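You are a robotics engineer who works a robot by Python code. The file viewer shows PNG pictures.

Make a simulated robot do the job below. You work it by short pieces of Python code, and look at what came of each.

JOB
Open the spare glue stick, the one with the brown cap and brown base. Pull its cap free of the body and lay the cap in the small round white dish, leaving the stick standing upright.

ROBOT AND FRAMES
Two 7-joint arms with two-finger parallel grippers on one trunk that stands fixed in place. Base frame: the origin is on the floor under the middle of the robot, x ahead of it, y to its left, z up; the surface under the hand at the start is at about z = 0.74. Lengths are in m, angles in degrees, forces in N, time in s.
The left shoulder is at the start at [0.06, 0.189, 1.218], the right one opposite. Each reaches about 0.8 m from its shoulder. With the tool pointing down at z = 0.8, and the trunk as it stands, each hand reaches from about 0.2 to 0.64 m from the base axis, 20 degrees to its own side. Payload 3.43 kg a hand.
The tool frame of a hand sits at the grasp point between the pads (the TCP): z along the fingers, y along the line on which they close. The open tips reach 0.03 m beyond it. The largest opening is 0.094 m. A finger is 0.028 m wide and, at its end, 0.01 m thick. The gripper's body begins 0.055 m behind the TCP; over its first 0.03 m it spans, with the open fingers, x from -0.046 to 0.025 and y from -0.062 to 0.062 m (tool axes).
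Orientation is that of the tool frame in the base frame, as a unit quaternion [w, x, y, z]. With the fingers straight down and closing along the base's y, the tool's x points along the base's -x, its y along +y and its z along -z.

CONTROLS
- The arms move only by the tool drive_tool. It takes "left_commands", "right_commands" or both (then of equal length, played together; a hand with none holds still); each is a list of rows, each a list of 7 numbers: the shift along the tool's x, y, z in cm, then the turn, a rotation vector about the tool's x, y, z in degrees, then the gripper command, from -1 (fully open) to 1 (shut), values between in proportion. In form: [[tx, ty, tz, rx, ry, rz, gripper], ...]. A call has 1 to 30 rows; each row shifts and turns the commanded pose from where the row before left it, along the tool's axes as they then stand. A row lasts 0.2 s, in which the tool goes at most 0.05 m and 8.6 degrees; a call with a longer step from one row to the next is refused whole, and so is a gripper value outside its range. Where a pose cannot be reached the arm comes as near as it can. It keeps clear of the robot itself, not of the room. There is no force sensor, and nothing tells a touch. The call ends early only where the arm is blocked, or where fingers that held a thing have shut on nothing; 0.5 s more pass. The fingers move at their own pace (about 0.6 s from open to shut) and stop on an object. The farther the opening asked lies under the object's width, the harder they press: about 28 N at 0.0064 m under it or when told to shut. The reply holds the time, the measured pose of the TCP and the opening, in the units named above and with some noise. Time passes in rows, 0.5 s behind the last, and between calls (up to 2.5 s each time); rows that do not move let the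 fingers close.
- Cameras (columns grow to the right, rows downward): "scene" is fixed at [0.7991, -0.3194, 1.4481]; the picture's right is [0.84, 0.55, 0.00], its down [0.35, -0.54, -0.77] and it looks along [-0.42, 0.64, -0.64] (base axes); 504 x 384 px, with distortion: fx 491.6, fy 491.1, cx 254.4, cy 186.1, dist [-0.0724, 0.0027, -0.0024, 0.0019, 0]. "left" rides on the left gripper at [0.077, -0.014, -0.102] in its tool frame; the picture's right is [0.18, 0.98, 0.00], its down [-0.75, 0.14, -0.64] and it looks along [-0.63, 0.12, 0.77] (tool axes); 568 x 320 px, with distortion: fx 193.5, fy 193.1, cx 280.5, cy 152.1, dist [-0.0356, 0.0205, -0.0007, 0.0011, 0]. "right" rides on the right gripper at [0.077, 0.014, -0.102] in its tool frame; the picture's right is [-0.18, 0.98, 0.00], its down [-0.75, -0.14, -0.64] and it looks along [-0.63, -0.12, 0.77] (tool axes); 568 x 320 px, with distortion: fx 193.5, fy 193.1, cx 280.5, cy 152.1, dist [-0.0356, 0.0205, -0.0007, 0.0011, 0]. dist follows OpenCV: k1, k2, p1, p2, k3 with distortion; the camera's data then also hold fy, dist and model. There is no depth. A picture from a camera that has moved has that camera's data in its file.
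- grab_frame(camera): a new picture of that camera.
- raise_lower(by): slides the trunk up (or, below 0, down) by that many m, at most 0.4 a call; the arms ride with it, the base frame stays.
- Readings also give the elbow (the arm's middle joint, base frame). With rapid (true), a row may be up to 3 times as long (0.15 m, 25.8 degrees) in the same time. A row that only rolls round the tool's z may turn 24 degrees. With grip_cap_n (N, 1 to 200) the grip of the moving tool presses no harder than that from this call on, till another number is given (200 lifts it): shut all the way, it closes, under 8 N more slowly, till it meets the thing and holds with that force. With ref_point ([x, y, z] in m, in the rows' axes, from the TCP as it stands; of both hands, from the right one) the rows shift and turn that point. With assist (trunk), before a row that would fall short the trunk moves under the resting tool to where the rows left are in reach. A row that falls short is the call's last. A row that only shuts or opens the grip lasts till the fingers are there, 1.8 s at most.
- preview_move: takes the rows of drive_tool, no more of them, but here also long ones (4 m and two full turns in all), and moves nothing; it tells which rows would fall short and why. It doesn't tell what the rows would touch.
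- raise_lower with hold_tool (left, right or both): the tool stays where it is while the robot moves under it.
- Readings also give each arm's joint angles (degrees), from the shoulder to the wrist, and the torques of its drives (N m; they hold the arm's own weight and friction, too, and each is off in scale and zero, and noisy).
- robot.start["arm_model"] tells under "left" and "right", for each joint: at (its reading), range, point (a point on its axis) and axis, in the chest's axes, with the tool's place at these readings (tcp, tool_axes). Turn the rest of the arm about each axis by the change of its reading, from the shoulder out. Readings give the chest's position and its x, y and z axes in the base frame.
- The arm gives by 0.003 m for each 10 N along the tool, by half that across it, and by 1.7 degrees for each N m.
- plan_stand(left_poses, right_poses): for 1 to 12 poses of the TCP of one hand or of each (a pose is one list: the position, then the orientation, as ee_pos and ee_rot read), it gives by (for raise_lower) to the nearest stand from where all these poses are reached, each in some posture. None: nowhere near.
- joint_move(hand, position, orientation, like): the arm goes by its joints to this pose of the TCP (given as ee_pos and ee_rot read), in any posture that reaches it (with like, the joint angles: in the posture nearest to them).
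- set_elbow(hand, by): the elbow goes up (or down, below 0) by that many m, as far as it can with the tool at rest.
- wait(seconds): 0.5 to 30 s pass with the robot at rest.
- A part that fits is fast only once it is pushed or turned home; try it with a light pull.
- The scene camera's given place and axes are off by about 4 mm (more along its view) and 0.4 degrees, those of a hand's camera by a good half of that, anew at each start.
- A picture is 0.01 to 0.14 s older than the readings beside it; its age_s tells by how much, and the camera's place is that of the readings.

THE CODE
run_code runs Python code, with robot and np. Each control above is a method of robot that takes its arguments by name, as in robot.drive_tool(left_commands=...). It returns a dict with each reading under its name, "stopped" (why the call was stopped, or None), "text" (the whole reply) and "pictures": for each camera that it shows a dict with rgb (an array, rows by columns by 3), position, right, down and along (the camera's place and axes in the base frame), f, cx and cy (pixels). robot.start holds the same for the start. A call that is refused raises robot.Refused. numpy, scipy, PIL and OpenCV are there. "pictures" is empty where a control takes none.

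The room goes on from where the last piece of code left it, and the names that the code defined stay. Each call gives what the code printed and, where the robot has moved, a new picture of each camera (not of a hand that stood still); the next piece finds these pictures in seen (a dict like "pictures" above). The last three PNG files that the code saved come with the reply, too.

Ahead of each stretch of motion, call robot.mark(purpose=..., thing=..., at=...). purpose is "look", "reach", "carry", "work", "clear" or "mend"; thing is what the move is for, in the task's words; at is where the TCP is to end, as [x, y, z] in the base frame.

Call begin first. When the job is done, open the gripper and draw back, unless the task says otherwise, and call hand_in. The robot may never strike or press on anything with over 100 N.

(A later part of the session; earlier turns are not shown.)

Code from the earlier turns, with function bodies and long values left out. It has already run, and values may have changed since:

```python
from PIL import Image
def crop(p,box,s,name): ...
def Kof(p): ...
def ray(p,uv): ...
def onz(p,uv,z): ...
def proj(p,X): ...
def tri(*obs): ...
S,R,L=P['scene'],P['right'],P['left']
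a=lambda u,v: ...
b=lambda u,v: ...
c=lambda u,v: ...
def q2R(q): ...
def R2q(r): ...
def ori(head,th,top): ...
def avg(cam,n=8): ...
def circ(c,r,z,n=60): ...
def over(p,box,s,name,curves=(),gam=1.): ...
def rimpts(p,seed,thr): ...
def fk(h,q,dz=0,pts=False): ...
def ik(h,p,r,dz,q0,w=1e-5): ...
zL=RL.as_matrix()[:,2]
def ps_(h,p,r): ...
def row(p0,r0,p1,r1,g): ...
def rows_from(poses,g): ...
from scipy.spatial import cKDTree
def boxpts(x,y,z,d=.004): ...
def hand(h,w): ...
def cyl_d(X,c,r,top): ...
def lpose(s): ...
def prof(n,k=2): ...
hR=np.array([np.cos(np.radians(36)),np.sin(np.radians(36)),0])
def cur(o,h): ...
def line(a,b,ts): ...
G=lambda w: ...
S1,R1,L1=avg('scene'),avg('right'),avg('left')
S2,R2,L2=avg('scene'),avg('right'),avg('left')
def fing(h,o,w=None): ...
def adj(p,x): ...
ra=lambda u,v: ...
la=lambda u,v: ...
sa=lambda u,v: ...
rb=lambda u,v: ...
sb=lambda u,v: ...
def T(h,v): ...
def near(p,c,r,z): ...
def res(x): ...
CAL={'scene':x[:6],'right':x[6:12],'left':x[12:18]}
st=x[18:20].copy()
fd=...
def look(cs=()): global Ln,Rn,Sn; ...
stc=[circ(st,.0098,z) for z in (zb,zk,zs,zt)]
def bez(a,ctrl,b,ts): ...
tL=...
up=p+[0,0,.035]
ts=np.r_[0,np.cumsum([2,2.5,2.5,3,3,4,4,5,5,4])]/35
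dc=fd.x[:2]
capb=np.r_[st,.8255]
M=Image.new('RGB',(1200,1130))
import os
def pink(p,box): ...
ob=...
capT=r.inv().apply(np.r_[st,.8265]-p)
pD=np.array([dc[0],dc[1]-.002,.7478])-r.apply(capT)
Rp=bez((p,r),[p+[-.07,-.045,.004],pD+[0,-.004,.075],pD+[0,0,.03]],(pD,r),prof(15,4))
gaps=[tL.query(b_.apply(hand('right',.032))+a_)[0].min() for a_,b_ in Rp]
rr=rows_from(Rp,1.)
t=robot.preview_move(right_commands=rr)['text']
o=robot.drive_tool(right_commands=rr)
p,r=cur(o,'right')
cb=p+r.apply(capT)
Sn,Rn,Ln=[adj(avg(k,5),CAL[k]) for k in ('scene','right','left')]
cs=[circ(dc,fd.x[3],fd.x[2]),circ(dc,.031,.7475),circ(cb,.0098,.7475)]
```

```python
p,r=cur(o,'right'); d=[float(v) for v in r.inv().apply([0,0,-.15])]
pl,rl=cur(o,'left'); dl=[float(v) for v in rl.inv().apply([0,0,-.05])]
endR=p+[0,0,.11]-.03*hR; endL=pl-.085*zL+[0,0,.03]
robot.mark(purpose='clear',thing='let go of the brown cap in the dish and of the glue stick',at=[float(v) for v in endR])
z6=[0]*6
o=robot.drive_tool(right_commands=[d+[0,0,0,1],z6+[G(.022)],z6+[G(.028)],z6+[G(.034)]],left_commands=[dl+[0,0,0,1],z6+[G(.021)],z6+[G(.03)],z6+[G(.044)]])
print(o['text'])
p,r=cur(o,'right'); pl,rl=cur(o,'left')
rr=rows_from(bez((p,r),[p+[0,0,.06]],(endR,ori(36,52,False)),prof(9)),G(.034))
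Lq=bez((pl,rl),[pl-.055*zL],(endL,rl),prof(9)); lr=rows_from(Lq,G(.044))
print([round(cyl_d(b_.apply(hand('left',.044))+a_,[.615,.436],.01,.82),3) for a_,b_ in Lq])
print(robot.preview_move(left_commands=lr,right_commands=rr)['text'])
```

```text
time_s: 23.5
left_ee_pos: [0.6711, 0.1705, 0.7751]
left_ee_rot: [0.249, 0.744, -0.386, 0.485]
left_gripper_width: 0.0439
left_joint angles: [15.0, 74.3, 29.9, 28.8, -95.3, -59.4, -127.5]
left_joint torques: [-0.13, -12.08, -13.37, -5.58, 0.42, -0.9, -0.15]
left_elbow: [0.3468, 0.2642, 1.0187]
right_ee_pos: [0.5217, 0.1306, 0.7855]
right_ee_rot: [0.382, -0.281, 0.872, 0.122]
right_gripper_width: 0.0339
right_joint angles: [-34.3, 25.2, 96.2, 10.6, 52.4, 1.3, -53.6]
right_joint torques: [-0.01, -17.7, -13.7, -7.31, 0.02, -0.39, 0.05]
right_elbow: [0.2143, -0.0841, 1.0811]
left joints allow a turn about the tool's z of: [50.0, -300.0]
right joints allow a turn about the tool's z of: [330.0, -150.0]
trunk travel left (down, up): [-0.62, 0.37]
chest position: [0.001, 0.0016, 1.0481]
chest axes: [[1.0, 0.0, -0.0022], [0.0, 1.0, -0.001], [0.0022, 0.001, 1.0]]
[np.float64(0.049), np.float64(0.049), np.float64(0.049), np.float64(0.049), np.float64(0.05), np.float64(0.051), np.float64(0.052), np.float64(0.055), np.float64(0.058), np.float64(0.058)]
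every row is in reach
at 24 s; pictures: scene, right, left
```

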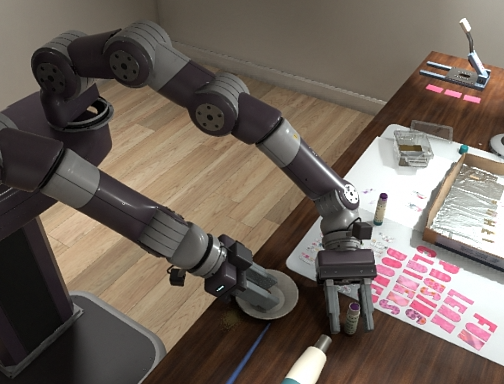

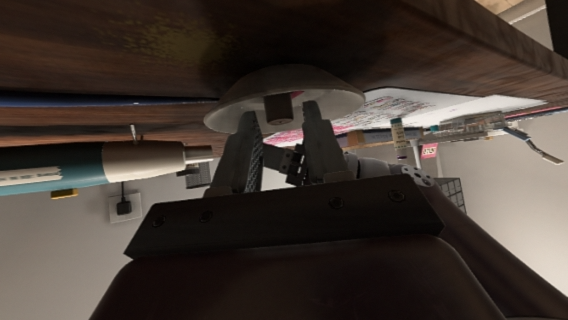

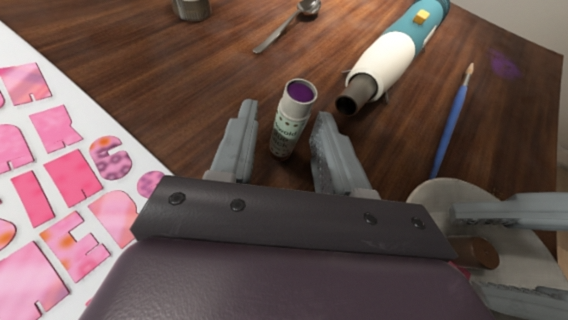

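```python
endL=pl-.10*zL+[0,0,.05]; endR=p+[0,0,.12]-.04*hR
Rq=bez((p,r),[p+[0,0,.065]],(endR,ori(36,55,False)),prof(10)); Lq=bez((pl,rl),[pl-.065*zL],(endL,rl),prof(10))
gr=np.interp(np.arange(10),[4,9],[G(.034),-1]); gl=np.interp(np.arange(10),[5,9],[G(.044),-1])
gap=min(cKDTree(a_[1].apply(hand('left',.06))+a_[0]).query(b_[1].apply(hand('right',.05))+b_[0])[0].min() for a_,b_ in zip(Lq,Rq))
rr=rows_from(Rq,gr); lr=rows_from(Lq,gl); t=robot.preview_move(left_commands=lr,right_commands=rr)['text']; print(gap,t)
assert gap>.02 and t.startswith('every')
robot.mark(purpose='clear',thing='draw back from the cap in the dish and from the open glue stick',at=[float(v) for v in endR])
o=robot.drive_tool(left_commands=lr,right_commands=rr); print(o['text'])
Sn,Ln=avg('scene'),avg('left')
crop(Sn,(210,170,420,384),5,'a.png'); crop(Ln,(200,20,460,220),5,'b.png')
```

```text
0.051641574101084504 every row is in reach
time_s: 26.0
left_ee_pos: [0.62, 0.2449, 0.864]
left_ee_rot: [0.249, 0.744, -0.385, 0.486]
left_gripper_width: 0.0937
left_joint angles: [24.8, 49.3, 41.6, 44.0, -100.5, -66.1, -130.7]
left_joint torques: [0.08, -11.08, -14.15, -5.19, 0.43, -1.03, -0.1]
left_elbow: [0.3116, 0.3057, 1.1151]
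right_ee_pos: [0.4918, 0.1062, 0.9045]
right_ee_rot: [0.286, -0.296, 0.907, 0.094]
right_gripper_width: 0.094
right_joint angles: [-33.9, 26.4, 22.1, 94.6, 40.9, 2.1, -42.7]
right_joint torques: [-0.09, -17.62, -13.78, -6.81, 0.01, -0.37, -0.02]
right_elbow: [0.2381, -0.0674, 1.2713]
left joints allow a turn about the tool's z of: [50.0, -310.0]
right joints allow a turn about the tool's z of: [300.0, -160.0]
trunk travel left (down, up): [-0.62, 0.37]
chest position: [0.0007, 0.0017, 1.0481]
chest axes: [[1.0, 0.0, -0.0019], [0.0, 1.0, -0.0011], [0.0019, 0.0011, 1.0]]
at 26 s; pictures: scene, right, left, a.png, b.png
```

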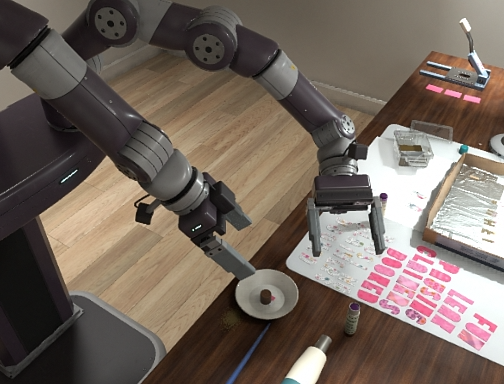

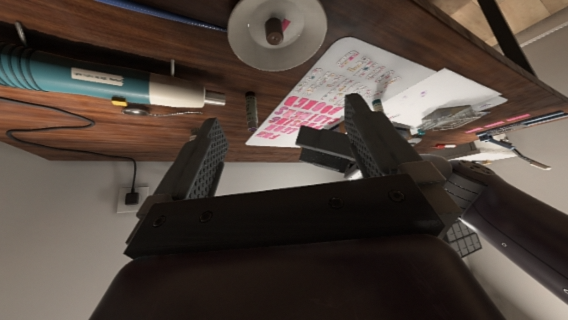

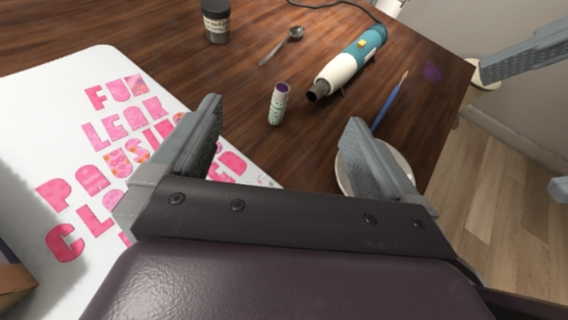

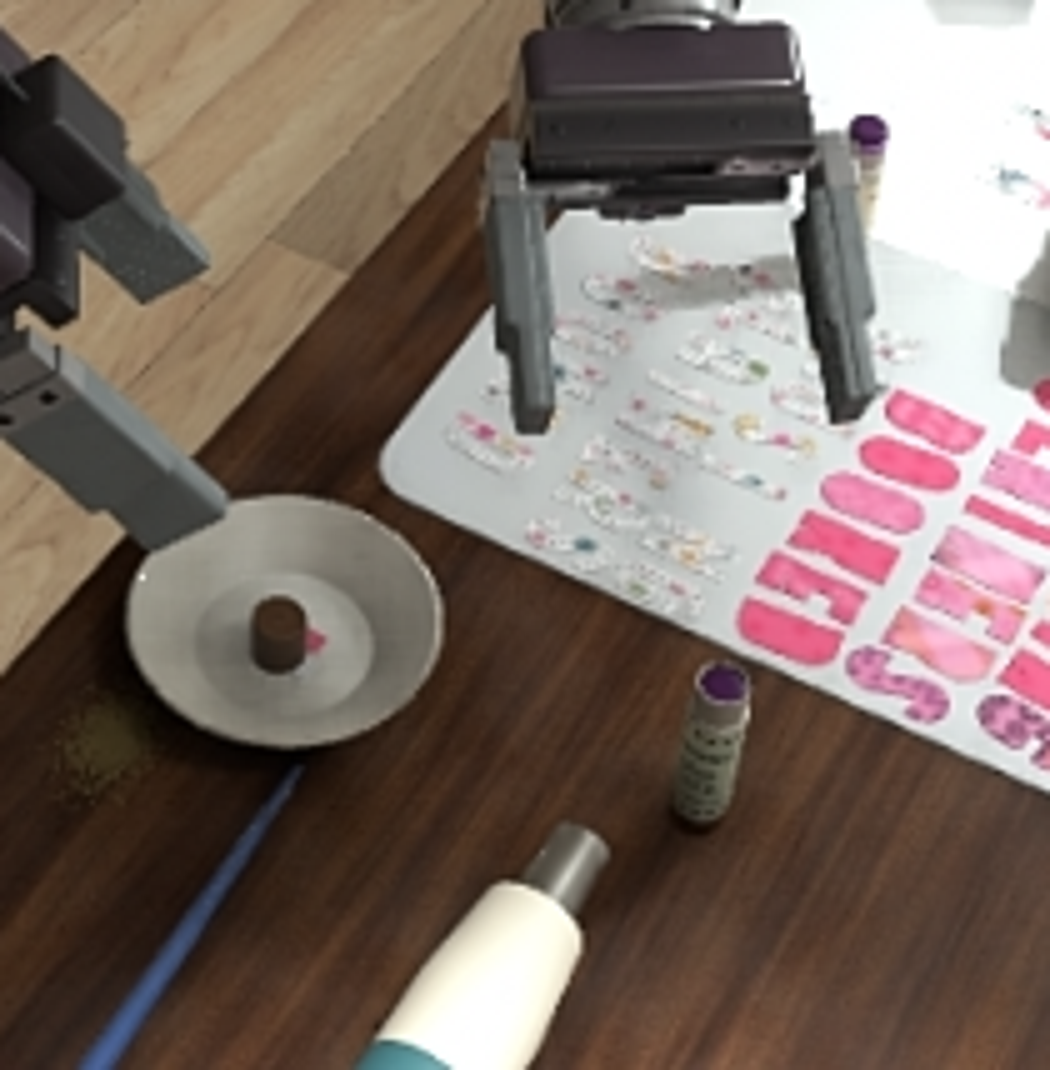

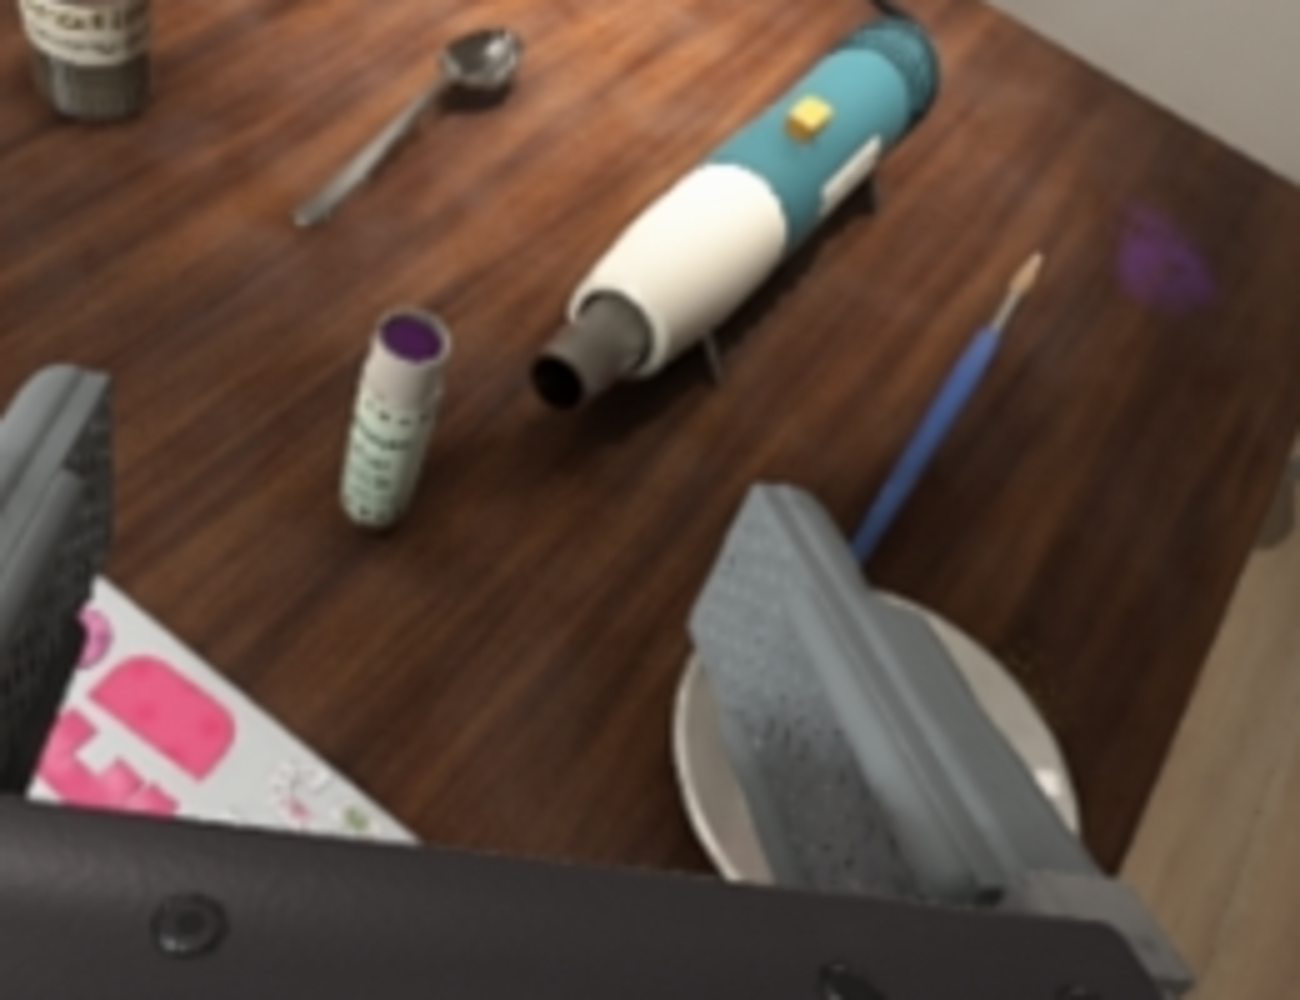

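Request:
hand_in()

```text
Handed in.
```

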